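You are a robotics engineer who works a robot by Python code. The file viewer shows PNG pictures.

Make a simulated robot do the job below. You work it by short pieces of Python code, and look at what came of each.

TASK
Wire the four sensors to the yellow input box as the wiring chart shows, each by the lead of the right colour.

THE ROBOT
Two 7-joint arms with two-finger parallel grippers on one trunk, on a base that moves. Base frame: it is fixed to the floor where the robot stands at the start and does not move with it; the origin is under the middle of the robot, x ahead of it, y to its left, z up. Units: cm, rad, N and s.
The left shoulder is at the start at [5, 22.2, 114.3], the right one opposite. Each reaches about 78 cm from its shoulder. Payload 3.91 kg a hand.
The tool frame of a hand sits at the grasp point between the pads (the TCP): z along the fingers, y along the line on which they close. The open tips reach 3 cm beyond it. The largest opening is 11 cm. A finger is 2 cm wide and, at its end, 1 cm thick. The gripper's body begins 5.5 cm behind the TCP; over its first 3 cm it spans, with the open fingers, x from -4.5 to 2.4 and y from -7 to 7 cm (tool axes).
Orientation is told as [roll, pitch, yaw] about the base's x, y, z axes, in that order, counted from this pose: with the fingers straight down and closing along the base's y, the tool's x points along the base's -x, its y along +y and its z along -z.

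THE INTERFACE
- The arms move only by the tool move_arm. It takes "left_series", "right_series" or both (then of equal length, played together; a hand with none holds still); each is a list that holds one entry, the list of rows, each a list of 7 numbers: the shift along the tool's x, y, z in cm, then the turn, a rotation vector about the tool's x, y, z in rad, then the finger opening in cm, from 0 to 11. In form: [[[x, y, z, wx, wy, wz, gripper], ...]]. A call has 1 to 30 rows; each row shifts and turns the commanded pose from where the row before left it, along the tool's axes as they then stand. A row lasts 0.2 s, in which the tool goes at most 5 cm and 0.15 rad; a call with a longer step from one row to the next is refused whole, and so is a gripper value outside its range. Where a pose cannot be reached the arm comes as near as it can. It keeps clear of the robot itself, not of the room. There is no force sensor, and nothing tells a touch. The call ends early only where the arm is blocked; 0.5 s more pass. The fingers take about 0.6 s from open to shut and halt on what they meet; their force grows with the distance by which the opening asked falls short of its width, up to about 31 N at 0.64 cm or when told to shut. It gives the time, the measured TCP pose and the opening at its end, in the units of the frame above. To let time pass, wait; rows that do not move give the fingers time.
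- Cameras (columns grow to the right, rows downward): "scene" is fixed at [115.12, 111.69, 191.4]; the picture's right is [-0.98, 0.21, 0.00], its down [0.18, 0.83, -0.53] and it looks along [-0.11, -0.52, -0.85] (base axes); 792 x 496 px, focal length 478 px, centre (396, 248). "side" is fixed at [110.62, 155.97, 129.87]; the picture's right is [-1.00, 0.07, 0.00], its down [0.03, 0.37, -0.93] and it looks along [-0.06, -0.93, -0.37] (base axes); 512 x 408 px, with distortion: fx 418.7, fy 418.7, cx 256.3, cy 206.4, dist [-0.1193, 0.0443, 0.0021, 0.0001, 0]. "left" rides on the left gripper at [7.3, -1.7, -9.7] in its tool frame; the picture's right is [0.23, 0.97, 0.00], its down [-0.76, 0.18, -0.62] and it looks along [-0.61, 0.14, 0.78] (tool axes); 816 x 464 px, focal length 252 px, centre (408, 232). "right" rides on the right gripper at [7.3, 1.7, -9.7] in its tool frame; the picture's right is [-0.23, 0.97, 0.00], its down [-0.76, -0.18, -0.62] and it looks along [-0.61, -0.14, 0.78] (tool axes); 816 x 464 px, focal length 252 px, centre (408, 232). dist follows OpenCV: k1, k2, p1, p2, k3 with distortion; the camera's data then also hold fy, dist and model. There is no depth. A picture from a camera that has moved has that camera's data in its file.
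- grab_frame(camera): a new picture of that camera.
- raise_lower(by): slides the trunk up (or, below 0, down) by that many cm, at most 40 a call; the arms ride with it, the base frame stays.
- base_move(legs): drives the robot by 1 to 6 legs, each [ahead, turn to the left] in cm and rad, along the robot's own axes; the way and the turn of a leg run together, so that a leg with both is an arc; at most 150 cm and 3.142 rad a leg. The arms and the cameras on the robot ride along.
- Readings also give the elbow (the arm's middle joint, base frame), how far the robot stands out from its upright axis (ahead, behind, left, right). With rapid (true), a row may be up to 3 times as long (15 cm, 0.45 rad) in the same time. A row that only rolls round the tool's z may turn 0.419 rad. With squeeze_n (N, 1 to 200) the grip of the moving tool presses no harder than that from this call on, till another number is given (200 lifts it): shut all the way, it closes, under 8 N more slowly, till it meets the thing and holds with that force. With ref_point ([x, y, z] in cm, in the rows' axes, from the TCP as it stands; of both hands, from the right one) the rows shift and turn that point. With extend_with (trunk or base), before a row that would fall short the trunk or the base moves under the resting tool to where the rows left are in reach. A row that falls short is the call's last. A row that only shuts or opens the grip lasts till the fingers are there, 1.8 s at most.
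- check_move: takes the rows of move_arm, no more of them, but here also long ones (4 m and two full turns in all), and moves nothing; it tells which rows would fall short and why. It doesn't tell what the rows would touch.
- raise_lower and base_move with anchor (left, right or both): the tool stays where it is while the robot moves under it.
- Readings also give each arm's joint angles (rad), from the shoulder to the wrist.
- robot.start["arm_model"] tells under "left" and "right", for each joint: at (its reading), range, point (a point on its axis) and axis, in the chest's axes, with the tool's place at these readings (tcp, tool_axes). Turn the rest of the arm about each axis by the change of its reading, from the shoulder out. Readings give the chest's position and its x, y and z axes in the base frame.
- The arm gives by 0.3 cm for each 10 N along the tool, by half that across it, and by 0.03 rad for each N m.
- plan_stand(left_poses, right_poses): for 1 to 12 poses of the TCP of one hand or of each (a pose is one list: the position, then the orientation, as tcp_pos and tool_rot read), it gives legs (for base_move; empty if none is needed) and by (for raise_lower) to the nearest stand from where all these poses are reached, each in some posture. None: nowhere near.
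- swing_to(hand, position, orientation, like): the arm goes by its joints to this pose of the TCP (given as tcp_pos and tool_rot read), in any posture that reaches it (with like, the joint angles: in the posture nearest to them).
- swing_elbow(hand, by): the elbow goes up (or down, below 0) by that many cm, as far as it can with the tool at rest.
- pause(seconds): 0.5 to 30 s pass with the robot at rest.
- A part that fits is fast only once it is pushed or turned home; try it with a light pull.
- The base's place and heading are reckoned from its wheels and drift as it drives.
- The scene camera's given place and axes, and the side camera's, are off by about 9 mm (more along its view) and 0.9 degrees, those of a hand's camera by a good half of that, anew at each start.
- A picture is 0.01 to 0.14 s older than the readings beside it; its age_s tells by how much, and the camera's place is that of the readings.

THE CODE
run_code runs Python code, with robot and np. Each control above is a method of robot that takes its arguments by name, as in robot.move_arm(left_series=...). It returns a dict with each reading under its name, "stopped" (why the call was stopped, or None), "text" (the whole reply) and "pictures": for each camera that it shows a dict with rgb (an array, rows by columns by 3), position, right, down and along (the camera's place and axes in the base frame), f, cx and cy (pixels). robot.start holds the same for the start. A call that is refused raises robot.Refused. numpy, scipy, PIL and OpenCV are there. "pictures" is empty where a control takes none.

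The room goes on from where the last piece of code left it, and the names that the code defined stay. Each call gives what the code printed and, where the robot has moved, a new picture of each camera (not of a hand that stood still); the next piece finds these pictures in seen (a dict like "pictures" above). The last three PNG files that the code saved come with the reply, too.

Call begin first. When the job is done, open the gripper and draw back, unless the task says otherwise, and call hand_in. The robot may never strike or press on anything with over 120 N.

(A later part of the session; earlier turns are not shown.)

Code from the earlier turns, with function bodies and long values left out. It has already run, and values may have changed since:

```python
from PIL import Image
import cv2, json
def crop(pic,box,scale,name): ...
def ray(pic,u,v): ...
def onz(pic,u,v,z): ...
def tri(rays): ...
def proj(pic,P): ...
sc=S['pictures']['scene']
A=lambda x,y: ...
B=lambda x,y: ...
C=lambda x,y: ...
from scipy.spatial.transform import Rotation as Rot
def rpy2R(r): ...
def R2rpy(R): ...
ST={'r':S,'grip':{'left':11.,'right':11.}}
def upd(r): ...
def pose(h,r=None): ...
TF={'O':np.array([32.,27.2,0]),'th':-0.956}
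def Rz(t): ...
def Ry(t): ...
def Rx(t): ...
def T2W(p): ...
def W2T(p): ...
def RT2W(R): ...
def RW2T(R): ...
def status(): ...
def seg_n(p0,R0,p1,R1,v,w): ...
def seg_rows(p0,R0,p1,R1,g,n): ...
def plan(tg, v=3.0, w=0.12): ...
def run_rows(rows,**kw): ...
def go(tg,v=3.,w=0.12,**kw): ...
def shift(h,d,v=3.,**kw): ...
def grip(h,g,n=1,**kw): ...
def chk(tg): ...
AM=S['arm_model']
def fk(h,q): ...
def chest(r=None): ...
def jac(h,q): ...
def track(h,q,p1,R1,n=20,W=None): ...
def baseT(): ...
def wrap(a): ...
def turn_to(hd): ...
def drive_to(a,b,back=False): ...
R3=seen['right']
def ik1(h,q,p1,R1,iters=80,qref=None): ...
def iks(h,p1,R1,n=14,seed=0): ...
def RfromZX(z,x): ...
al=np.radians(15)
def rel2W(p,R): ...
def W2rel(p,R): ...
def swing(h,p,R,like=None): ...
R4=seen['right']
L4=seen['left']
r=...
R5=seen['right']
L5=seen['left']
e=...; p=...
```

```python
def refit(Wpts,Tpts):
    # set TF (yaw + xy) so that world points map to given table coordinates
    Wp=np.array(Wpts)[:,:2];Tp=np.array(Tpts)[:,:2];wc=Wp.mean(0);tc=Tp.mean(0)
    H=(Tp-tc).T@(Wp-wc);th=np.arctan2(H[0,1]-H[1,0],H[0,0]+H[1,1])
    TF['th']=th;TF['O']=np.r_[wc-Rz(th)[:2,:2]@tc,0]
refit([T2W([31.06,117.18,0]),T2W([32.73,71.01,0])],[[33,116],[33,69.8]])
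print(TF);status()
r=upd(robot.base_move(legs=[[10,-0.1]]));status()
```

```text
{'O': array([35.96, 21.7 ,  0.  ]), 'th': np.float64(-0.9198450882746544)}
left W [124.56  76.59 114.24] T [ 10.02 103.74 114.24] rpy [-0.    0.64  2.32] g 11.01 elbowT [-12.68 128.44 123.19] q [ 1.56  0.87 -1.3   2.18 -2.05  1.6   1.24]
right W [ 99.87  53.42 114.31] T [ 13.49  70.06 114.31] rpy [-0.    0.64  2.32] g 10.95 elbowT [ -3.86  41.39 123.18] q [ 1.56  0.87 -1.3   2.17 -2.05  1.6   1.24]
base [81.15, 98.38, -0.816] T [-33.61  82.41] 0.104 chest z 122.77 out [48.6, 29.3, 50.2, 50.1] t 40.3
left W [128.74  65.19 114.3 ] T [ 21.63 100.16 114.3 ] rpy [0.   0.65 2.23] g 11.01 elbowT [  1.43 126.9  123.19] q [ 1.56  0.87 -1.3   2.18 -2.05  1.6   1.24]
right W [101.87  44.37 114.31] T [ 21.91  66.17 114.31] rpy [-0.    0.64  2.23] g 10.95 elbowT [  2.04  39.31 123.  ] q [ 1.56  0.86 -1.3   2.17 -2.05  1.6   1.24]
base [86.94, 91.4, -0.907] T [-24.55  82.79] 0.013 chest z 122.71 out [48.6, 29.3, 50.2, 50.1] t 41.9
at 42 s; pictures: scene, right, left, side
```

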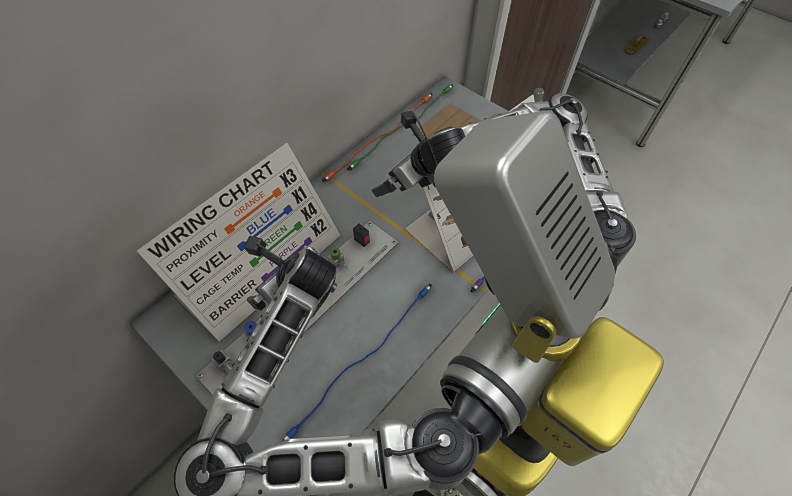

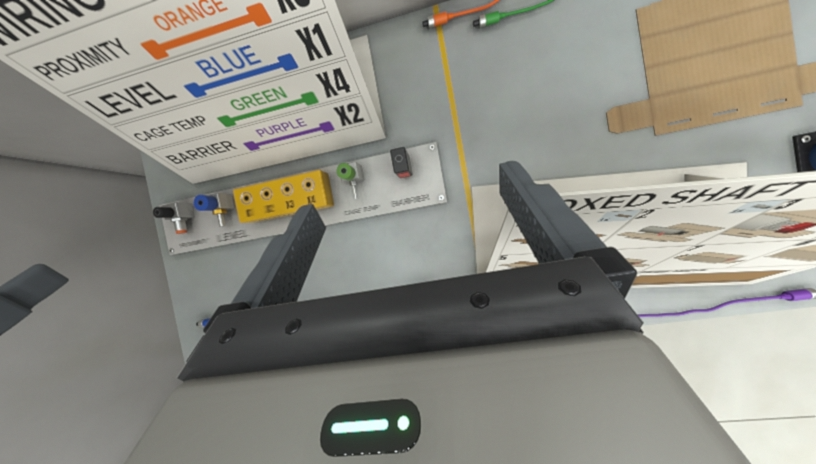

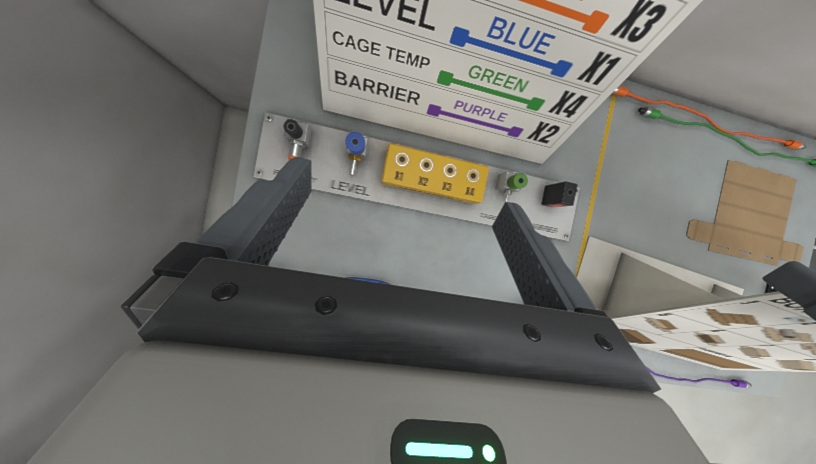

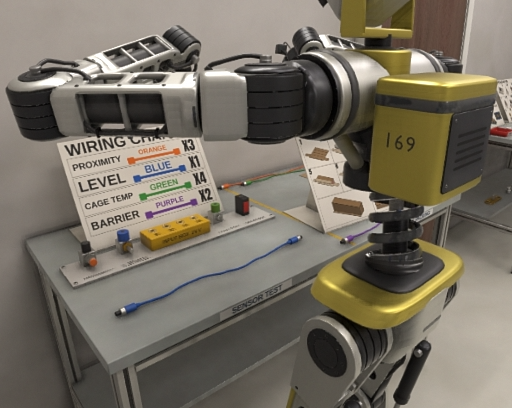

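```python
from scipy.spatial import cKDTree
def quad(p0,p1,p2,st=1.):
    p0,p1,p2=[np.array(p,float) for p in(p0,p1,p2)]
    n=int(np.linalg.norm(p1-p0)/st)+2;m=int(np.linalg.norm(p2-p0)/st)+2
    return np.array([p0+(p1-p0)*i+(p2-p0)*j for i in np.linspace(0,1,n) for j in np.linspace(0,1,m)])
def boxp(lo,hi,st=1.):
    (a,b,c),(d,e,f)=lo,hi
    return np.vstack([quad([a,b,f],[d,b,f],[a,e,f],st),quad([a,b,c],[d,b,c],[a,b,f],st),quad([a,e,c],[d,e,c],[a,e,f],st),quad([a,b,c],[a,e,c],[a,b,f],st),quad([d,b,c],[d,e,c],[d,b,f],st)])
ZT=80.0
def build_obs():
    global OBS
    o={'table':boxp([-1,-2,ZT-7],[61,125,ZT]),
     'sign':np.vstack([quad([9,60,80],[4.7,19,80],[23.7,58.7,107]),quad([23.7,58.7,107],[19.4,17.8,107],[27,58.4,80]),quad([9,60,80],[27,58.4,80],[9,60,80.3])]),
     'chart':quad([39.5,113.7,80],[39.5,72.4,80],[54,113.7,107]),
     'box':boxp([29,84,80],[36,101.5,84.8],.5),
     'sensors':np.vstack([boxp([31.5,b-1.4,80],[34.5,b+1.4,87],.5) for b in(116,106.6,78.9,69.8)]+[boxp([27.5,b-.8,82],[32,b+.8,84],.5) for b in(116,106.6,78.9)]),
     'wall':quad([62,-14,70],[62,160,70],[62,-14,170],1.5),
     'door':np.vstack([boxp([50,-104,0],[62,-13,190],2.),boxp([45,-100,95],[52,-84,112],2)]),
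     'shaft':boxp([21.5,4,80],[25.5,8.5,99]),
     'bench':boxp([-120,103,75],[-49,165,100],2.)}
    OBS={k:cKDTree(v) for k,v in o.items()}
build_obs()
def spheres(h,q,g,cp=None):
    c,Rc=cp or chest();p,R,pts,_=fk(h,q);s=1 if h=='left' else -1
    P=[];Rd=[];N=[]
    for t in np.linspace(0,1,8): P.append(pts[1]+(pts[3]-pts[1])*t);Rd.append(6.5);N.append('upper')
    for t in np.linspace(0,1,9): P.append(pts[3]+(pts[5]-pts[3])*t);Rd.append(6.2-1.4*t);N.append('fore')
    T=[((0,0,-15),4.8,'wrist'),((0,0,-12.5),4.8,'wrist'),((7.5,-1.7*s,-10.3),2.4,'cam')]
    for y in np.linspace(-6,6,7):
        for x in(-3.5,-1,1.4):
            for z in(-6.5,-9): T.append(((x,y,z),1.2,'body'))
    for y in(-1,1):
        for z in(-4.5,-3,-1.5,0,1): T.append(((0,y*(g/2+.7),z),1.0,'fing'))
        T.append(((0,y*(g/2+.5),2.4),.6,'fing'))
    for t,r_,n in T: P.append(p+R@np.array(t,float));Rd.append(r_);N.append(n)
    P=(c+np.array(P)@Rc.T-TF['O'])@Rz(TF['th'])
    return P,np.array(Rd),N
def clear(h,q,g=None,cp=None):
    P,Rd,N=spheres(h,q,ST['grip'][h] if g is None else g,cp);out={}
    fm=np.array([n=='fing' for n in N])
    for k,t in OBS.items():
        d=t.query(P)[0]-Rd
        for m in(fm,~fm):
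            i=np.where(m)[0][d[m].argmin()];key=(k,'fing' if m is fm else 'arm');out[key]=(round(float(d[i]),1),N[i])
    return out,P,Rd
def predict(h,p,R,q=None,verbose=True,lim=6):
    q=ST['r'][h+'_joint angles'] if q is None else q
    pr,Rr=W2rel(p,R);qs=track(h,q,pr,Rr,n=12);best={}
    o='right' if h=='left' else 'left';Po,Ro,_=spheres(o,ST['r'][o+'_joint angles'],ST['grip'][o])
    for qq in qs:
        c,P,Rd=clear(h,qq)
        D=np.linalg.norm(P[:,None]-Po[None],axis=2)-Rd[:,None]-Ro[None];c[('other','arm')]=(round(float(D.min()),1),'')
        for k,v in c.items():
            if k not in best or v[0]<best[k][0]: best[k]=v
    e=np.linalg.norm(fk(h,qs[-1])[0]-pr)
    if verbose: print(h,'pred q',qs[-1],'err',round(e,2),{k[0]+'/'+v[1]:v[0] for k,v in best.items() if v[0]<lim})
    return qs[-1],e,best
def goT(h,p,R,v=3.,w=0.12,ma=2.0,mf=0.8,force=False,verbose=True,**kw):
    pw,Rw=T2W(p),RT2W(R)
    q,e,best=predict(h,pw,Rw,verbose=verbose)
    bad=[(k,x) for k,x in best.items() if x[0]<(mf if k[1]=='fing' else ma)]
    if (bad or e>0.5) and not force: raise RuntimeError(f'unsafe {bad} {e}')
    r=go({h:(pw,Rw)},v,w,**kw)
    if r.get('stopped'): raise RuntimeError('stopped')
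    return r
def poseT(h):
    p,R=pose(h);return W2T(p),RW2T(R)
def Rtool(pitch,yaw=0,roll=0):
    # camera on top; pitch below horizontal, yaw to the left, roll about the tool z (degrees)
    a=np.radians(pitch)
    return Rz(np.radians(yaw))@RfromZX([np.cos(a),0,-np.sin(a)],[np.sin(a),0,np.cos(a)])@Rz(np.radians(roll))
SH=[]
def snap(h,tag='',keep=True):
    r=robot.grab_frame(camera=h);pic=dict(r['pictures'][h]);pic['h']=h;pic['tag']=tag
    rr=r if (h+'_tcp_pos') in r else ST['r']
    if h in('left','right'):
        pic['tcp']={k:pose(k,rr) for k in('left','right')};pic['g']={k:rr[k+'_grip_width'] for k in('left','right')}
    if keep: SH.append(pic)
    return pic
r=goT('left',[28,96,91],Rtool(40));status()
r=robot.grab_frame(camera='left');print(r.keys(),r['text'])
p=snap('left');crop(p,(208,60,608,290),3.5,'a.png')
```

```text
left pred q [ 1.12  0.65 -1.68  1.82 -2.86  1.16  1.58] err 1.43 {'box/fing': 2.8, 'sensors/fing': 3.9}
Traceback (most recent call last):
  File "code18", line 81, in <module>
    r=goT('left',[28,96,91],Rtool(40));status()
  File "code18", line 63, in goT
    if (bad or e>0.5) and not force: raise RuntimeError(f'unsafe {bad} {e}')
                                     ^^^^^^^^^^^^^^^^^^^^^^^^^^^^^^^^^^^^^^^
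RuntimeError: unsafe [] 1.4336836654603689
at 42 s; pictures: none, as the robot has not moved
```

```python
def manifold(h,p,R,q0,n=14,st=0.15):
    lo,hi=np.array(AM[h]['range']).T;res=[]
    sv=AM[h]['range'];AM[h]['range']=[[-9,9]]*7
    try:
        q0,e,_=ik1(h,q0,p,R)
        for sg in(-1,1):
            q=q0.copy();prev=None
            for k in range(n):
                J=jac(h,q)[2];v=np.linalg.svd(J)[2][-1]
                v=v*np.sign(v@prev) if prev is not None else v*sg*np.sign(v[0]);prev=v
                q,e,pts=ik1(h,q+v*st*2,p,R,iters=6);res.append((sg*(k+1),q.copy(),pts[3],np.minimum(q-lo,hi-q).min()))
    finally: AM[h]['range']=sv
    return sorted(res,key=lambda r:r[0])
for cz in(114,104):
  for n,p,R,q0 in [('ins X1',[56,16,87-cz],Rtool(15),[1.2,.6,-1.6,1.8,-2.8,1.1,1.5]),('pick',[34,32,83-cz],RfromZX([0,np.sin(al),-np.cos(al)],[0,-1,0]),[1.11,0.95,-1.53,2.08,-2.08,1.65,-0.41])]:
    print(cz,n)
    for k,q,el,m in manifold('left',np.array(p,float),R,q0,n=5): print('  ',q,'elbow',el+[0,0,cz],round(m,2))
```

```text
114 ins X1
   [ 0.32  0.44 -0.67  1.78 -3.61  0.83  1.05] elbow [15.17 33.79 88.45] -0.75
   [ 0.43  0.55 -0.84  1.78 -3.61  0.89  1.22] elbow [17.22 36.38 90.76] -0.75
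   [ 0.57  0.63 -1.03  1.78 -3.6   0.96  1.38] elbow [19.33 38.28 93.35] -0.73
   [ 0.71  0.68 -1.23  1.78 -3.57  1.01  1.53] elbow [21.41 39.51 96.07] -0.71
   [ 0.87  0.71 -1.43  1.78 -3.54  1.07  1.66] elbow [23.41 40.14 98.85] -0.68
   [ 1.19  0.69 -1.85  1.78 -3.46  1.16  1.93] elbow [ 27.19  39.77 104.54] -0.6
   [ 1.34  0.65 -2.05  1.78 -3.41  1.19  2.06] elbow [ 28.98  38.72 107.48] -0.55
   [ 1.48  0.57 -2.25  1.78 -3.35  1.23  2.21] elbow [ 30.67  37.   110.47] -0.49
   [ 1.6   0.47 -2.43  1.78 -3.29  1.25  2.37] elbow [ 32.17  34.51 113.39] -0.42
   [ 1.7   0.34 -2.6   1.78 -3.21  1.27  2.53] elbow [ 33.35  31.26 116.06] -0.35
114 pick
   [ 0.29  0.91 -0.5   2.12 -2.38  1.96 -0.88] elbow [12.09 45.22 96.38] 0.05
   [ 0.42  1.02 -0.68  2.12 -2.28  1.86 -0.79] elbow [13.12 46.93 99.41] 0.15
   [ 0.57  1.1  -0.88  2.12 -2.21  1.78 -0.72] elbow [ 14.13  48.01 102.12] 0.23
   [ 0.74  1.15 -1.09  2.12 -2.15  1.7  -0.66] elbow [ 15.04  48.64 104.45] 0.31
   [ 0.93  1.18 -1.3   2.12 -2.1   1.63 -0.62] elbow [ 15.88  48.96 106.5 ] 0.38
   [ 1.31  1.18 -1.74  2.12 -2.03  1.5  -0.55] elbow [ 17.5   49.04 110.25] 0.39
   [ 1.49  1.16 -1.95  2.12 -1.99  1.43 -0.52] elbow [ 18.38  48.82 112.19] 0.39
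   [ 1.67  1.12 -2.17  2.12 -1.95  1.35 -0.48] elbow [ 19.4   48.34 114.34] 0.39
   [ 1.84  1.06 -2.38  2.12 -1.9   1.25 -0.44] elbow [ 20.62  47.47 116.81] 0.19
   [ 1.98  0.96 -2.57  2.12 -1.85  1.13 -0.4 ] elbow [ 22.12  45.98 119.66] -0.01
104 ins X1
   [ 0.48  0.48 -0.64  1.99 -3.36  1.08  0.87] elbow [18.89 34.98 80.89] -0.5
   [ 0.6   0.6  -0.81  1.99 -3.34  1.11  1.04] elbow [20.52 37.8  83.85] -0.48
   [ 0.74  0.69 -1.    1.99 -3.32  1.14  1.2 ] elbow [22.08 39.82 87.02] -0.45
   [ 0.9   0.75 -1.19  1.99 -3.29  1.16  1.35] elbow [23.52 41.13 90.25] -0.43
   [ 1.07  0.78 -1.39  1.99 -3.27  1.18  1.49] elbow [24.84 41.83 93.46] -0.4
   [ 1.41  0.78 -1.8   1.99 -3.21  1.21  1.76] elbow [27.2  41.71 99.88] -0.35
   [ 1.57  0.74 -2.    1.99 -3.18  1.21  1.9 ] elbow [ 28.27  40.87 103.21] -0.31
   [ 1.73  0.67 -2.19  1.99 -3.14  1.21  2.05] elbow [ 29.25  39.39 106.63] -0.28
   [ 1.86  0.57 -2.37  1.99 -3.1   1.21  2.21] elbow [ 30.1   37.15 110.07] -0.24
   [ 1.98  0.45 -2.54  1.99 -3.06  1.2   2.38] elbow [ 30.72  34.09 113.33] -0.2
104 pick
   [ 0.51  0.92 -0.39  2.22 -2.15  2.25 -0.83] elbow [15.7  45.35 88.5 ] -0.24
   [ 0.62  1.03 -0.56  2.22 -2.04  2.13 -0.75] elbow [15.68 47.26 91.81] -0.12
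   [ 0.76  1.13 -0.75  2.22 -1.96  2.02 -0.69] elbow [15.75 48.49 94.84] -0.01
   [ 0.93  1.19 -0.95  2.22 -1.9   1.93 -0.66] elbow [15.87 49.2  97.39] 0.08
   [ 1.12  1.22 -1.17  2.22 -1.86  1.86 -0.63] elbow [16.   49.58 99.54] 0.15
   [ 1.5   1.25 -1.6   2.22 -1.79  1.73 -0.6 ] elbow [ 16.29  49.82 103.2 ] 0.28
   [ 1.7   1.24 -1.82  2.22 -1.76  1.67 -0.59] elbow [ 16.47  49.74 104.98] 0.29
   [ 1.89  1.22 -2.03  2.22 -1.73  1.6  -0.57] elbow [ 16.69  49.51 106.92] 0.29
   [ 2.07  1.17 -2.25  2.22 -1.69  1.51 -0.56] elbow [ 16.97  49.05 109.15] 0.29
   [ 2.24  1.1  -2.45  2.22 -1.64  1.41 -0.55] elbow [ 17.35  48.21 111.85] 0.11
at 42 s; pictures: none, as the robot has not moved
```

```python
def solveT(h,p,R,q0,cp=None):
    c,Rc=cp or chest();pr=Rc.T@(T2W(p)-c);Rr=Rc.T@RT2W(R)
    q,e,pts=ik1(h,q0,pr,Rr);return q,e
def path_clear(h,qs,lim=8):
    best={};o='right' if h=='left' else 'left';Po,Ro,_=spheres(o,ST['r'][o+'_joint angles'],ST['grip'][o])
    for qq in qs:
        c,P,Rd=clear(h,qq)
        D=np.linalg.norm(P[:,None]-Po[None],axis=2)-Rd[:,None]-Ro[None];c[('other','arm')]=(round(float(D.min()),1),'')
        for k,v in c.items():
            if k not in best or v[0]<best[k][0]: best[k]=v
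    return {k[0]+'/'+v[1]:v[0] for k,v in best.items() if v[0]<lim}
def fkT(h,q):
    c,Rc=chest();p,R,pts,_=fk(h,q);return W2T(c+Rc@p),RW2T(Rc@R),np.array([W2T(c+Rc@x) for x in pts])
def swing_check(h,p,R,q0):
    q,e=solveT(h,p,R,q0);qa=np.array(ST['r'][h+'_joint angles'])
    qs=[qa+(q-qa)*t for t in np.linspace(0,1,13)]
    print(h,'q',q,'e',round(e,2),'elbow',fkT(h,q)[2][3],path_clear(h,qs))
    print('  tcp path',[np.round(fkT(h,x)[0]).tolist() for x in qs[::2]])
    return q
qB=[1.2,0.7,-1.4,1.9,0.,-1.1,-1.5]
qL=swing_check('left',[24,112,116],Rtool(10,-10),qB)
qR=swing_check('right',[24,60,122],Rtool(10,10),qB)
```

```text
left q [ 1.25  1.51 -1.38  2.32  0.08 -0.64 -1.67] e 0.0 elbow [-15.6  134.71 121.83] {}
  tcp path [[22.0, 100.0, 114.0], [17.0, 95.0, 111.0], [14.0, 91.0, 113.0], [14.0, 91.0, 118.0], [18.0, 94.0, 122.0], [23.0, 102.0, 121.0], [24.0, 112.0, 116.0]]
right q [ 1.44  1.32 -1.32  2.4   0.37 -0.95 -1.84] e 0.0 elbow [ -9.54  32.39 121.99] {'sign/fing': 5.0}
  tcp path [[22.0, 66.0, 114.0], [16.0, 74.0, 113.0], [12.0, 79.0, 118.0], [12.0, 80.0, 125.0], [17.0, 76.0, 130.0], [22.0, 69.0, 129.0], [24.0, 60.0, 122.0]]
at 42 s; pictures: none, as the robot has not moved
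```

```python
def swingT(h,p,R,q):
    r=swing(h,T2W(p),RT2W(R),q)
    if r.get('stopped'): raise RuntimeError('stopped')
    return r
swingT('left',[24,112,116],Rtool(10,-10),qL);status()
shift('right',[0,0,6])
qR=swing_check('right',[24,64,124],Rtool(10,10),qB)
swingT('right',[24,64,124],Rtool(10,10),qR);status()
```

```text
left W [139.55  70.53 115.98] T [ 23.93 111.99 115.98] rpy [-0.    1.39  2.04] g 11.01 elbowT [-15.7  134.58 121.87] q [ 1.45  1.51 -1.57  2.32  0.1  -0.63 -1.68]
right W [102.    44.19 114.3 ] T [ 22.13  66.16 114.3 ] rpy [-0.    0.64  2.23] g 10.95 elbowT [  2.15  39.28 122.64] q [ 1.57  0.86 -1.3   2.17 -2.03  1.6   1.24]
base [86.96, 91.37, -0.907] T [-24.52  82.79] 0.013 chest z 122.24 out [52.5, 29.3, 58.1, 50.1] t 45.7
right q [ 1.49  1.15 -1.3   2.4   0.4  -1.14 -1.83] e 0.0 elbow [ -4.82  34.26 122.5 ] {}
  tcp path [[22.0, 66.0, 120.0], [17.0, 75.0, 119.0], [11.0, 81.0, 124.0], [11.0, 82.0, 131.0], [16.0, 79.0, 136.0], [22.0, 72.0, 133.0], [24.0, 64.0, 124.0]]
left W [139.57  70.5  116.  ] T [ 23.96 111.99 116.  ] rpy [0.01 1.39 2.06] g 11.01 elbowT [-15.59 134.58 122.52] q [ 1.43  1.51 -1.57  2.32  0.06 -0.63 -1.64]
right W [101.42  41.37 124.02] T [ 24.02  63.99 124.02] rpy [0.02 1.4  2.41] g 10.95 elbowT [ -5.42  34.09 124.54] q [ 1.68  1.16 -1.5   2.4   0.39 -1.1  -1.75]
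base [86.96, 91.37, -0.907] T [-24.52  82.79] 0.013 chest z 122.9 out [52.5, 29.3, 58.1, 54.5] t 50.6
at 51 s; pictures: scene, right, left, side
```

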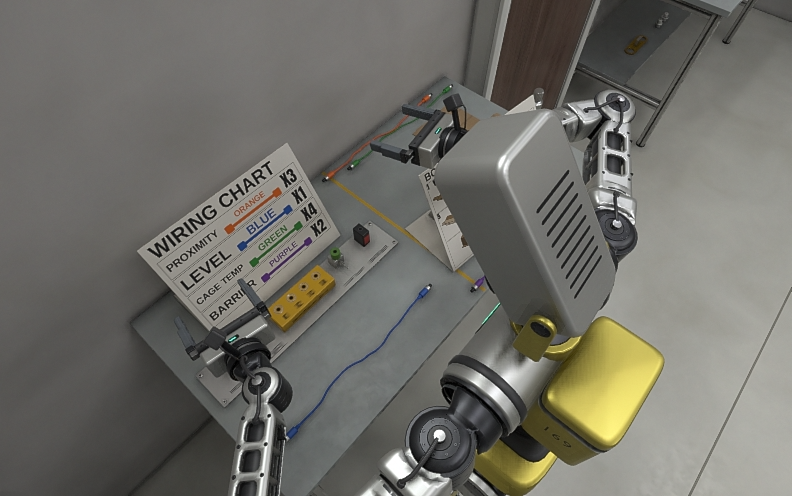

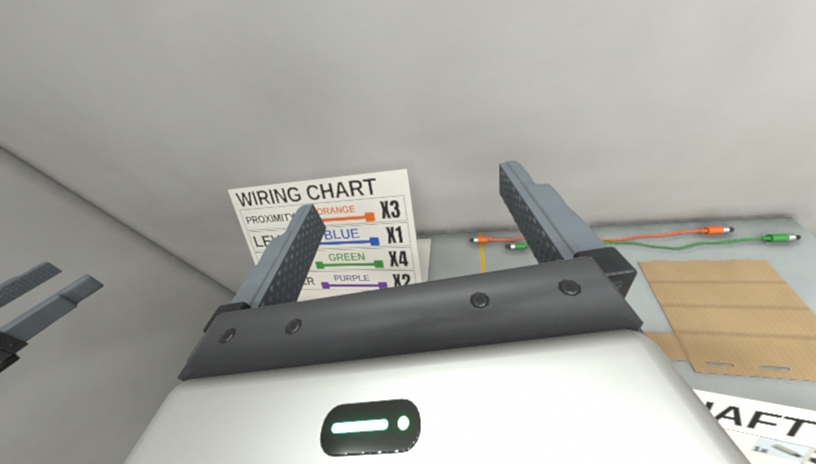

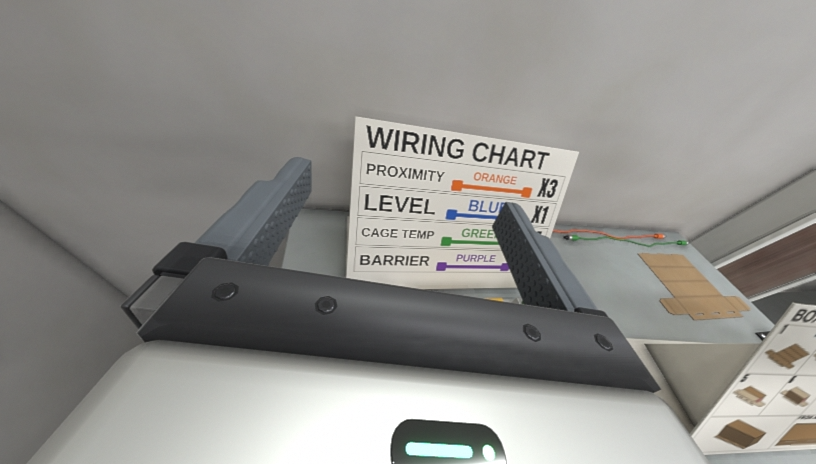

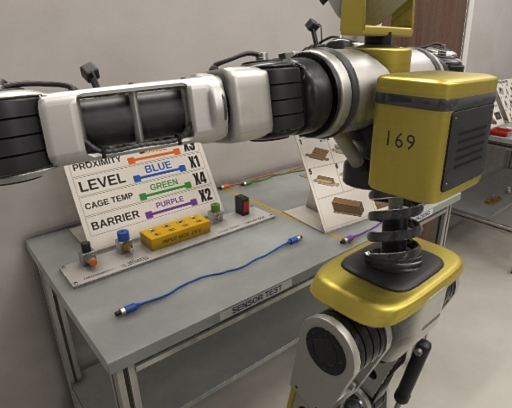

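```python
r=goT('left',[28,96,100],Rtool(40));status()
r=goT('left',[28,96,91],Rtool(40));status()
r=robot.grab_frame(camera='left');print(r.keys(),r['text'])
p=snap('left');crop(p,(208,60,608,290),3.5,'a.png')
```

```text
left pred q [ 1.33  0.7  -1.66  1.98  0.42 -1.27 -1.63] err 0.0 {}
left W [129.24  57.5  100.02] T [ 28.05  95.9  100.02] rpy [-0.    0.88  2.22] g 11.01 elbowT [  4.18 122.82 117.07] q [ 1.35  0.69 -1.67  1.98  0.43 -1.27 -1.62]
right W [101.5   41.39 123.98] T [ 24.05  64.07 123.98] rpy [0.02 1.4  2.41] g 10.95 elbowT [ -5.19  34.03 124.32] q [ 1.7   1.16 -1.5   2.4   0.41 -1.11 -1.76]
base [86.96, 91.37, -0.907] T [-24.52  82.79] 0.013 chest z 122.55 out [55.2, 29.3, 45.8, 54.5] t 52.7
left pred q [ 1.18  0.64 -1.76  1.83  0.21 -1.15 -1.51] err 0.0 {'box/fing': 4.1, 'sensors/fing': 3.8}
left W [129.34  57.51  91.11] T [28.1  95.98 91.11] rpy [-0.    0.88  2.22] g 11.01 elbowT [  3.69 121.65 112.62] q [ 1.18  0.65 -1.75  1.83  0.21 -1.15 -1.52]
right W [101.48  41.37 123.98] T [ 24.06  64.04 123.98] rpy [0.02 1.4  2.41] g 10.95 elbowT [ -5.19  34.03 124.32] q [ 1.7   1.16 -1.5   2.4   0.41 -1.11 -1.76]
base [86.96, 91.37, -0.907] T [-24.52  82.79] 0.013 chest z 122.55 out [55.2, 29.3, 44.9, 54.5] t 53.9
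dict_keys(['stopped', 'text', 'taken', 'pictures']) taken
at 54 s; pictures: scene, left, side, a.png
```

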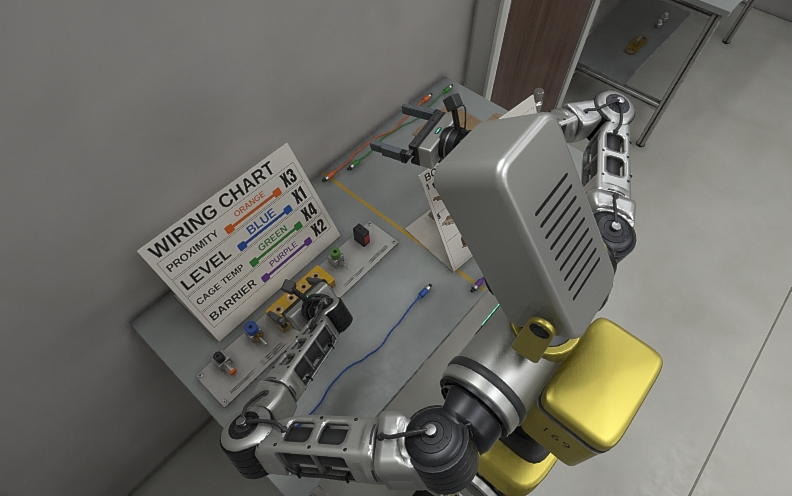

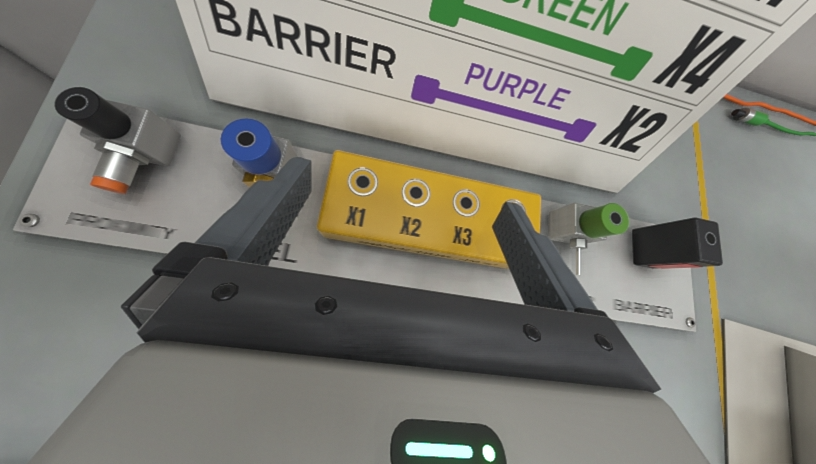

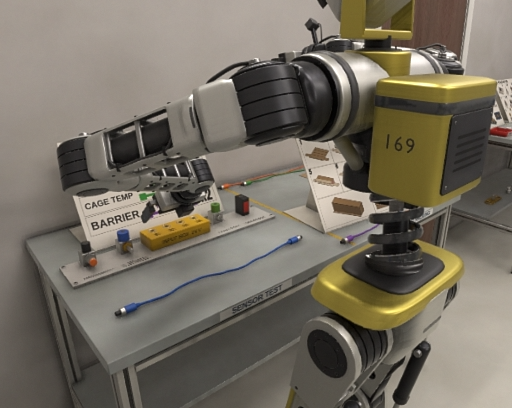

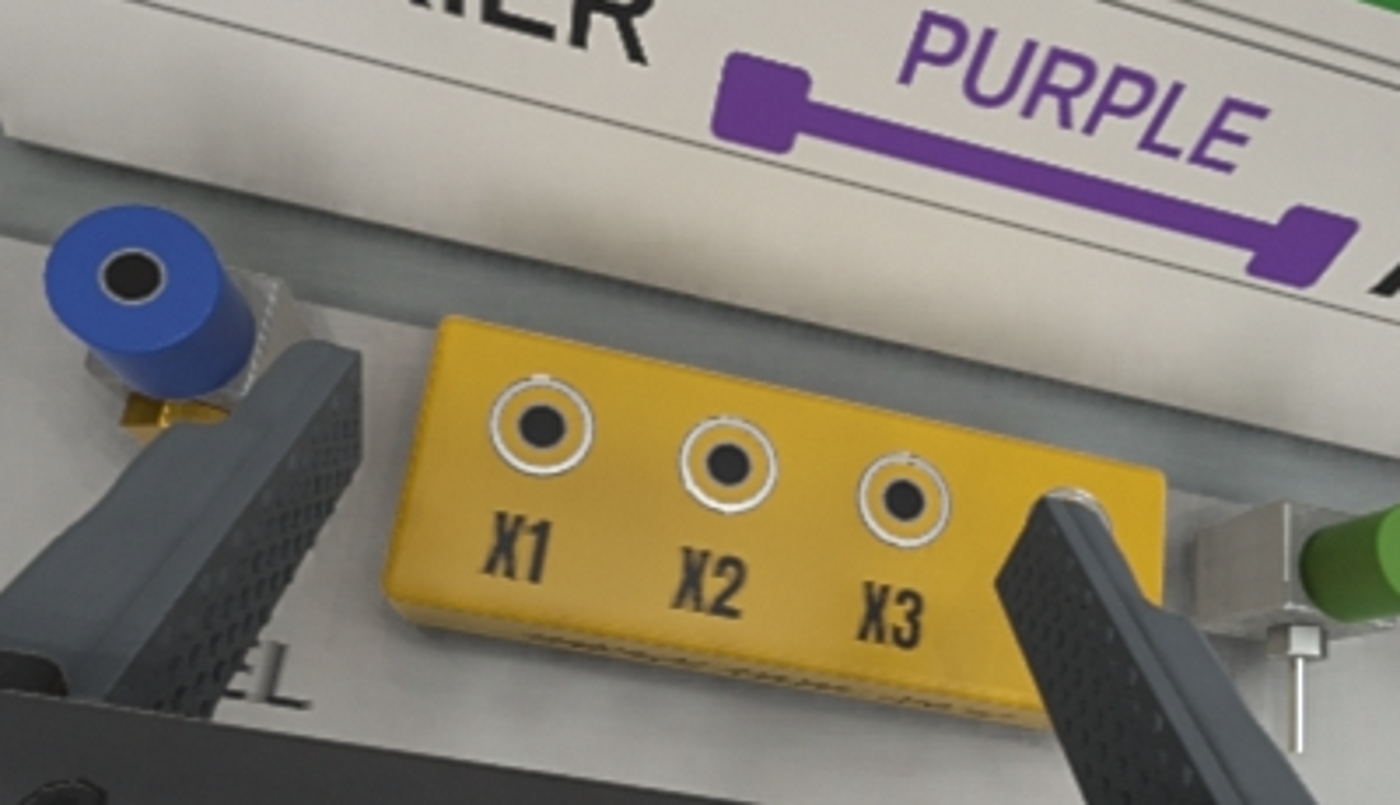

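```python
SH.clear();snap('left','cal')
views=[([27,93,91],(20,0,0)),([27,108,92],(20,0,0)),([26,110,96],(45,-25,0)),([27,100,96],(60,-30,0)),([27,92,96],(45,-30,25)),([27,84,94],(25,-35,0)),([26,80,95],(35,-20,-20)),([22,92,104],(45,-10,-25)),([25,100,96],(35,20,0)),([26,108,95],(25,10,25)),([28,98,91],(15,0,0))]
for p,o in views:
    try:
        goT('left',p,Rtool(*o),verbose=False);snap('left','cal')
    except RuntimeError as e:
        print(p,o,e)
        if 'stopped' in str(e): break
status()
def sheet(pics,name,cols=3,s=0.6):
    ims=[cv2.resize(p['rgb'] if isinstance(p,dict) else p,None,fx=s,fy=s,interpolation=cv2.INTER_AREA if s<1 else cv2.INTER_CUBIC) for p in pics]
    while len(ims)%cols: ims.append(np.zeros_like(ims[0]))
    Image.fromarray(np.vstack([np.hstack(ims[i:i+cols]) for i in range(0,len(ims),cols)])).save(name)
sheet(SH,'a.png')
```

```text
off left [-0.11  0.06 -0.3 ] 0.006
  off left [ 0.24 -0.16  0.28] 0.003
  off left [ 0.19 -0.04 -0.36] 0.005
  off left [-0.38 -0.22  0.03] 0.004
  off left [0.25 0.3  0.18] 0.003
  off left [ 0.06 -0.03  0.36] 0.006
  off left [ 0.04 -0.38  0.12] 0.008
left W [130.93  58.43  91.12] T [28.33 97.81 91.12] rpy [-0.01  1.31  2.22] g 11.01 elbowT [  0.31 122.1  107.65] q [ 0.93  0.67 -1.7   1.77 -0.5  -1.19 -1.26]
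right W [101.49  41.37 123.98] T [ 24.06  64.05 123.98] rpy [0.01 1.4  2.41] g 10.95 elbowT [ -4.92  34.01 124.58] q [ 1.69  1.16 -1.5   2.4   0.41 -1.11 -1.76]
base [86.96, 91.37, -0.907] T [-24.52  82.79] 0.013 chest z 122.66 out [55.6, 29.3, 45.5, 54.5] t 69.9
at 70 s; pictures: scene, left, side, a.png
```

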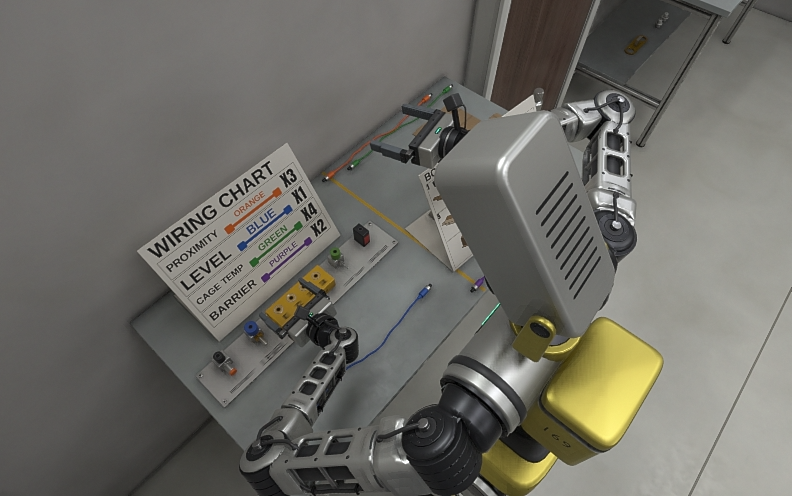

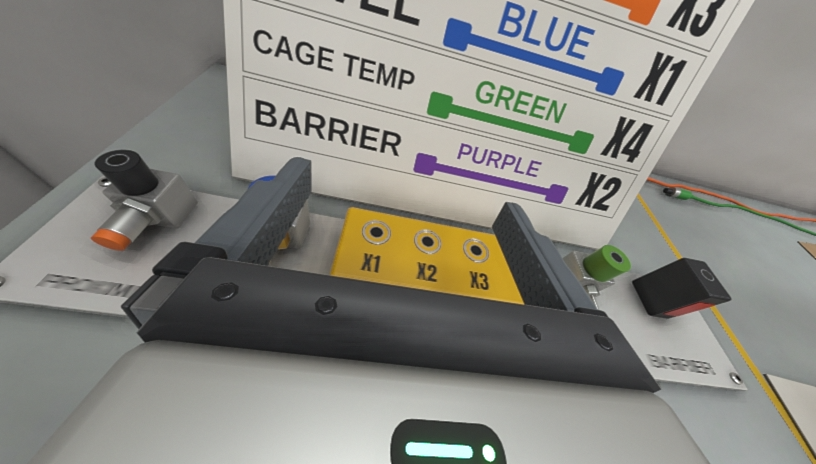

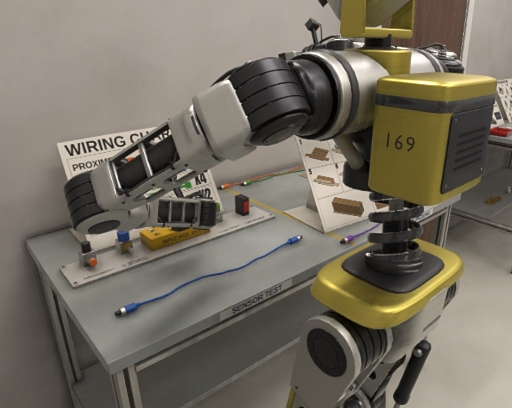

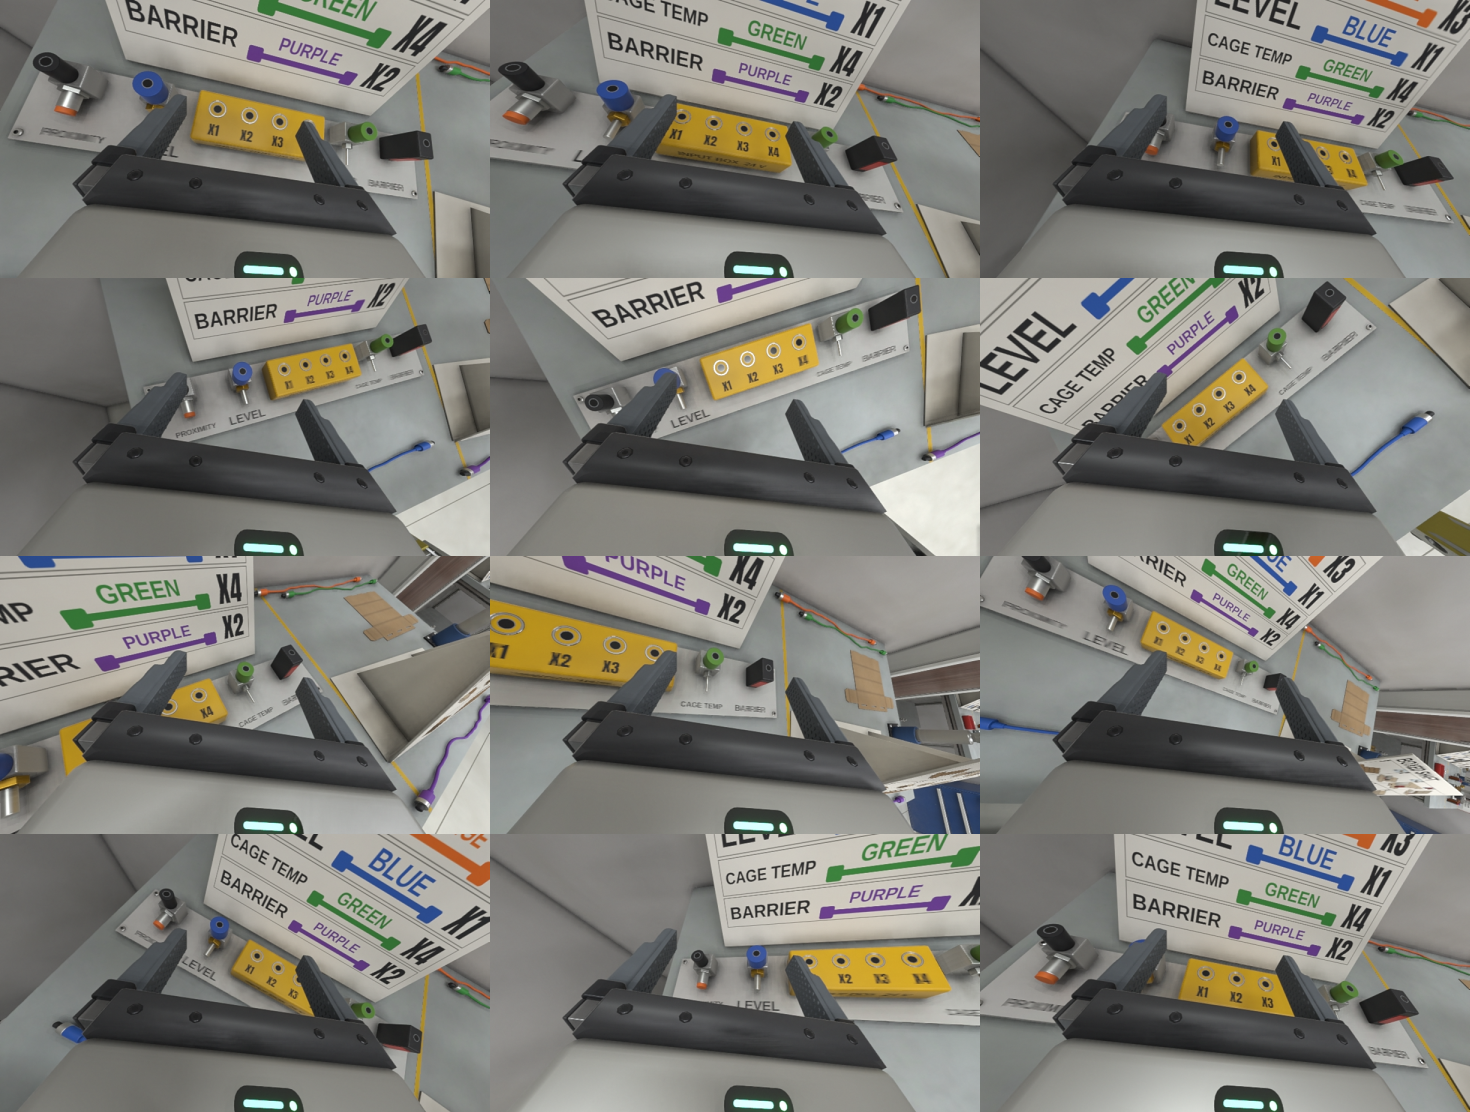

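```python
goT('left',[24,102,100],Rtool(20),verbose=False)
goT('left',[22,120,108],Rtool(20,0),verbose=False)
goT('right',[24,82,120],Rtool(20,10))
views=[([25,84,104],(35,10,0)),([27,84,94],(35,10,0)),([28,80,92],(20,0,0)),([28,90,91],(15,0,0)),([27,88,96],(60,30,0)),([27,95,96],(45,30,-25)),([27,102,94],(25,35,0)),([26,104,96],(35,20,20)),([22,92,104],(45,10,25)),([25,86,96],(35,-15,0)),([26,80,96],(25,0,-25)),([27,78,97],(45,25,0))]
for p,o in views:
    try:
        goT('right',p,Rtool(*o),verbose=True,ma=3);snap('right','cal')
    except RuntimeError as e:
        print(p,o,e)
        if 'stopped' in str(e): break
status()
sheet([p for p in SH if p['h']=='right'],'a.png')
```

```text
off left [ 0.17  0.31 -0.23] 0.009
right pred q [ 1.68  0.43 -1.53  2.15  0.48 -1.56 -1.6 ] err 0.0 {}
right pred q [ 1.44  0.34 -1.7   1.96  0.42 -1.42 -1.54] err 0.0 {}
  off right [-0.01  0.3   0.28] 0.007
right pred q [ 1.26  0.3  -1.82  1.74  0.2  -1.24 -1.46] err 0.0 {'sensors/fing': 5.2}
  off right [ 0.05 -0.25 -0.33] 0.003
right pred q [ 1.14  0.31 -1.89  1.66 -0.18 -1.41 -1.23] err 0.0 {'box/fing': 5.8, 'sensors/fing': 4.5}
right pred q [ 1.06 -0.04 -1.9   1.3  -0.23 -1.43 -1.2 ] err 0.0 {'box/fing': 4.9, 'sensors/fing': 3.3}
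  off right [ 0.22  0.01 -0.26] 0.005
right pred q [ 1.4   0.22 -1.69  1.52  0.98 -1.07 -2.19] err 0.0 {'box/fing': 5.1, 'sensors/fing': 4.7}
  off right [-0.    0.    0.41] 0.012
right pred q [ 1.41  0.05 -1.83  1.47  0.65 -0.93 -2.27] err 0.0 {}
right pred q [ 1.08 -0.07 -1.68  1.28 -0.04 -0.8  -1.72] err 0.0 {}
  off right [-0.25  0.15  0.07] 0.006
right pred q [ 1.02 -0.27 -1.48  1.15  0.1  -1.15 -1.52] err 0.0 {}
right pred q [ 1.06  0.01 -1.27  1.75  0.31 -1.7  -1.49] err 0.0 {}
  off right [ 0.17  0.39 -0.13] 0.002
right pred q [ 1.03  0.04 -1.52  1.57  0.08 -1.75 -1.47] err 0.0 {}
  off right [-0.05 -0.41  0.07] 0.005
right pred q [ 1.18  0.36 -1.79  1.84 -0.03 -1.49 -1.79] err 0.0 {}
right pred q [ 1.3   0.61 -1.66  1.89  0.56 -0.98 -1.98] err 0.0 {}
left W [144.85  76.87 108.13] T [ 22.1  120.05 108.13] rpy [-0.01  1.22  2.21] g 11.01 elbowT [-19.08 134.83 122.53] q [ 1.2   1.64 -1.53  2.25  0.04 -0.61 -1.6 ]
right W [114.52  47.53  96.94] T [27.06 78.15 96.94] rpy [0.   0.78 2.66] g 10.95 elbowT [  5.89  45.28 115.27] q [ 1.3   0.6  -1.65  1.88  0.57 -0.99 -2.  ]
base [86.96, 91.37, -0.907] T [-24.52  82.79] 0.013 chest z 122.55 out [56.3, 29.3, 58.2, 43.3] t 91.9
at 92 s; pictures: scene, right, left, side, a.png
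```

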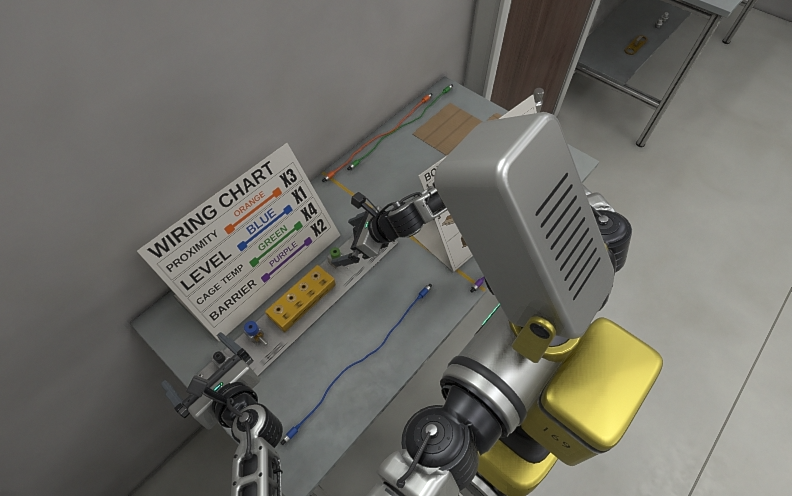

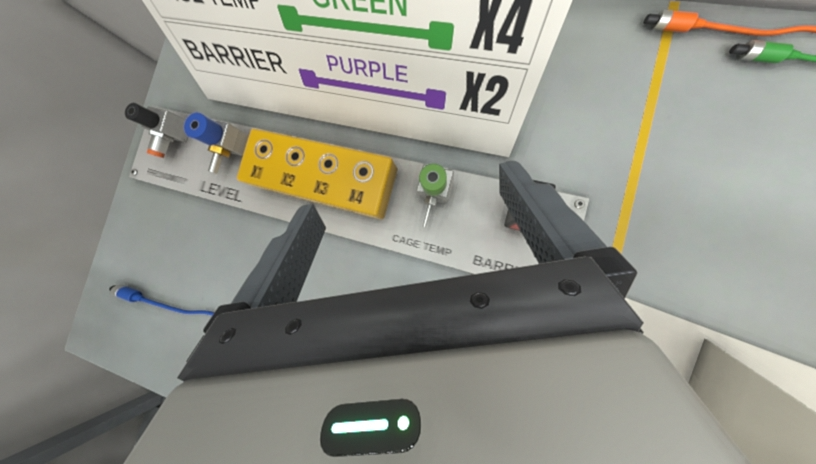

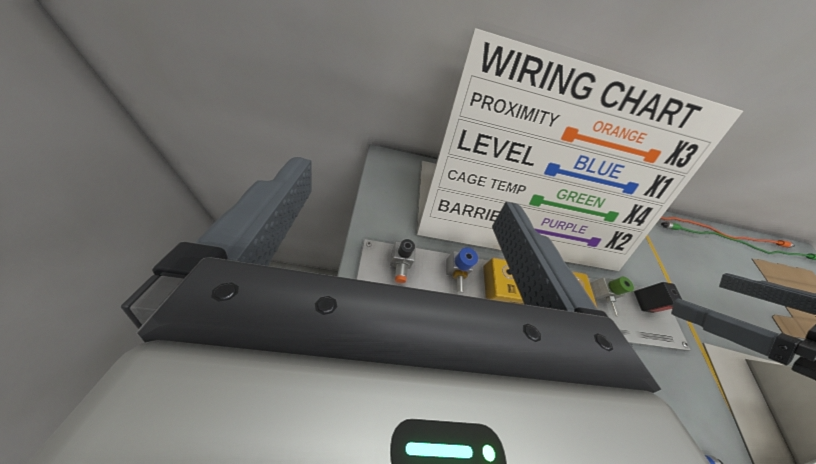

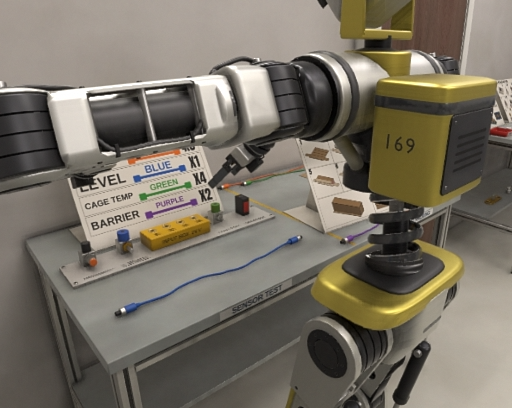

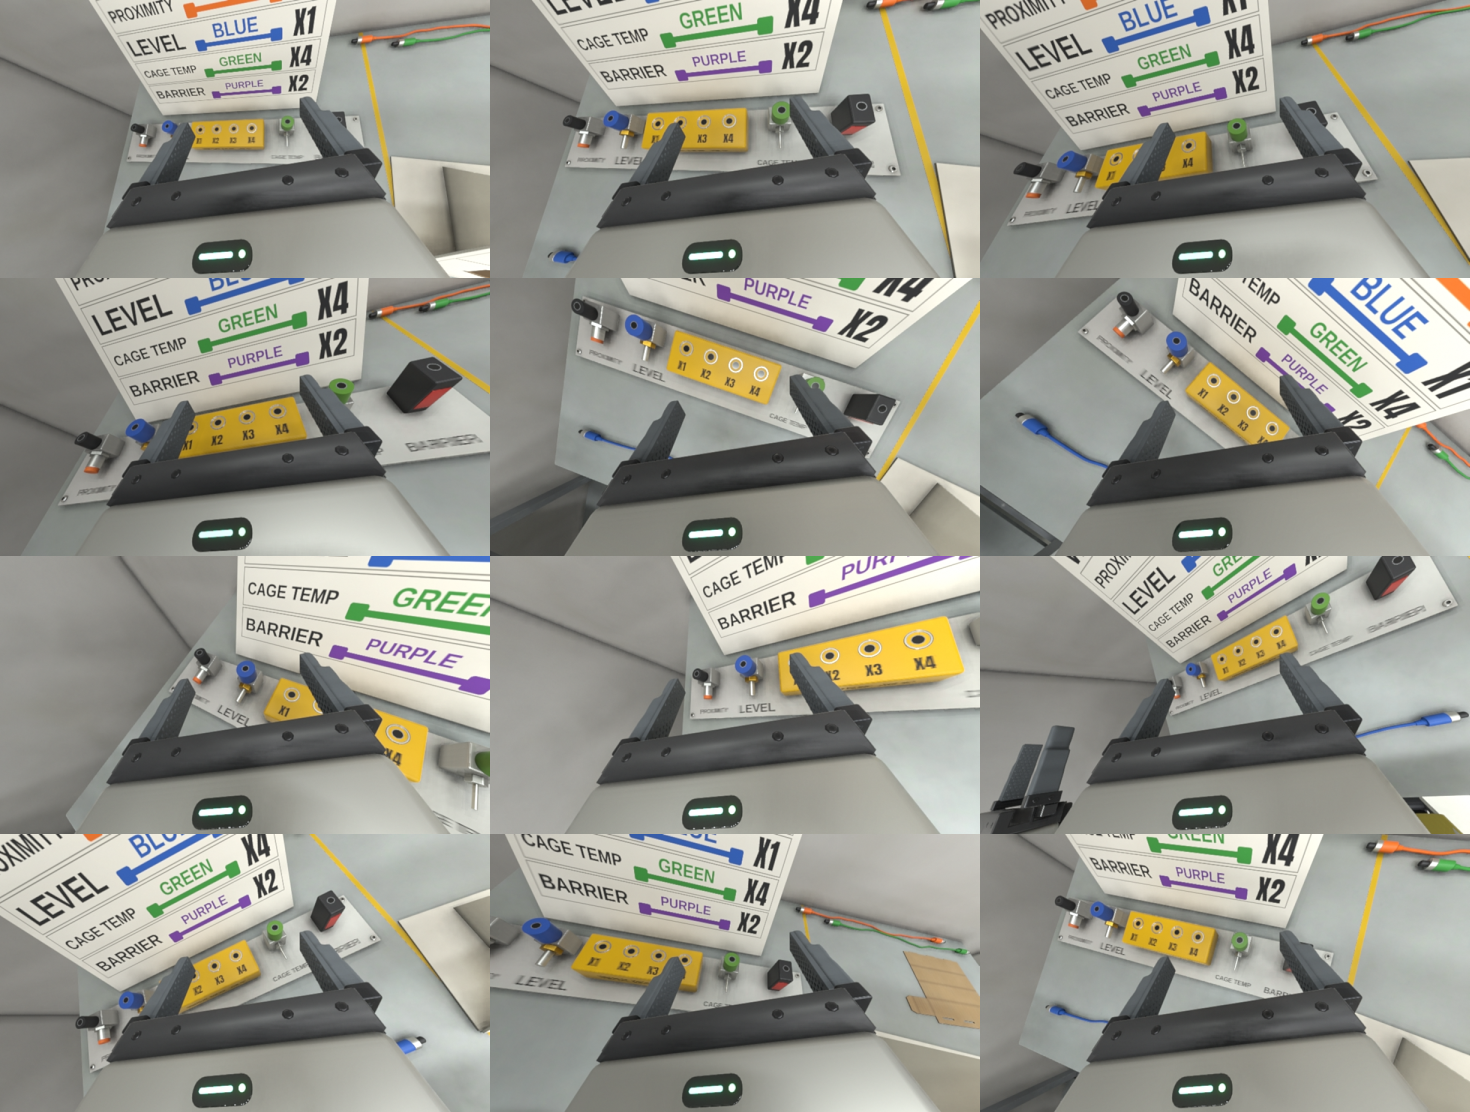

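```python
from scipy.optimize import least_squares, minimize
from scipy import ndimage as ndi
CAL={'left':np.zeros(6),'right':np.zeros(6)}   # camera-frame shift (cm) and rotation vector
def cam(pic,cal=None,dv=None):
    # corrected copy of a picture's camera data
    if pic['h'] not in CAL: return pic
    x=CAL[pic['h']] if cal is None else cal
    M=np.stack([pic['right'],pic['down'],pic['along']],1);u,_,vt=np.linalg.svd(M);M=u@vt
    pos=np.array(pic['position'])+M@x[:3];M=M@Rot.from_rotvec(x[3:6]).as_matrix()
    dv=pic.get('dv') if dv is None else dv
    if dv is not None:
        pos=pos+dv[:3];M=Rot.from_rotvec(dv[3:]).as_matrix()@M
    o=dict(pic);o.update(position=pos,right=M[:,0],down=M[:,1],along=M[:,2]);return o
def rect(c,P,half=2.,res=0.04,ex=None,ey=None):
    ex=Rz(TF['th'])@np.array([0,-1.,0]) if ex is None else ex;ey=Rz(TF['th'])@np.array([-1.,0,0]) if ey is None else ey
    hx,hy=(half,half) if np.isscalar(half) else half
    gx=np.arange(-hx,hx+1e-9,res);gy=np.arange(-hy,hy+1e-9,res);X,Y=np.meshgrid(gx,gy)
    uv=proj(c,P+X[...,None]*ex+Y[...,None]*ey).astype(np.float32)
    im=cv2.remap(c['rgb'],uv[...,0]-0.5,uv[...,1]-0.5,cv2.INTER_CUBIC,borderValue=(255,0,255))
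    return im,gx,gy,ex,ey
SK={'prox':[33,116,86.8],'level':[33,106.6,86.8],'X1':[33,99,84.8],'X2':[33,94.8,84.8],'X3':[33,90.6,84.8],'X4':[33,86.4,84.8],'temp':[33,78.9,86.8],'barrier':[33,69.8,86.8]}
SKW={k:T2W(v) for k,v in SK.items()}
def patches(pics,half=2.5,res=0.05):
    return np.vstack([np.hstack([rect(cam(p),P,half,res)[0] for P in SKW.values()]) for p in pics])
cl=[p for p in SH if p['h']=='left'];cr=[p for p in SH if p['h']=='right']
Image.fromarray(np.hstack([patches(cl),patches(cr)])).save('a.png')
```

```text
at 92 s; pictures: a.png
```

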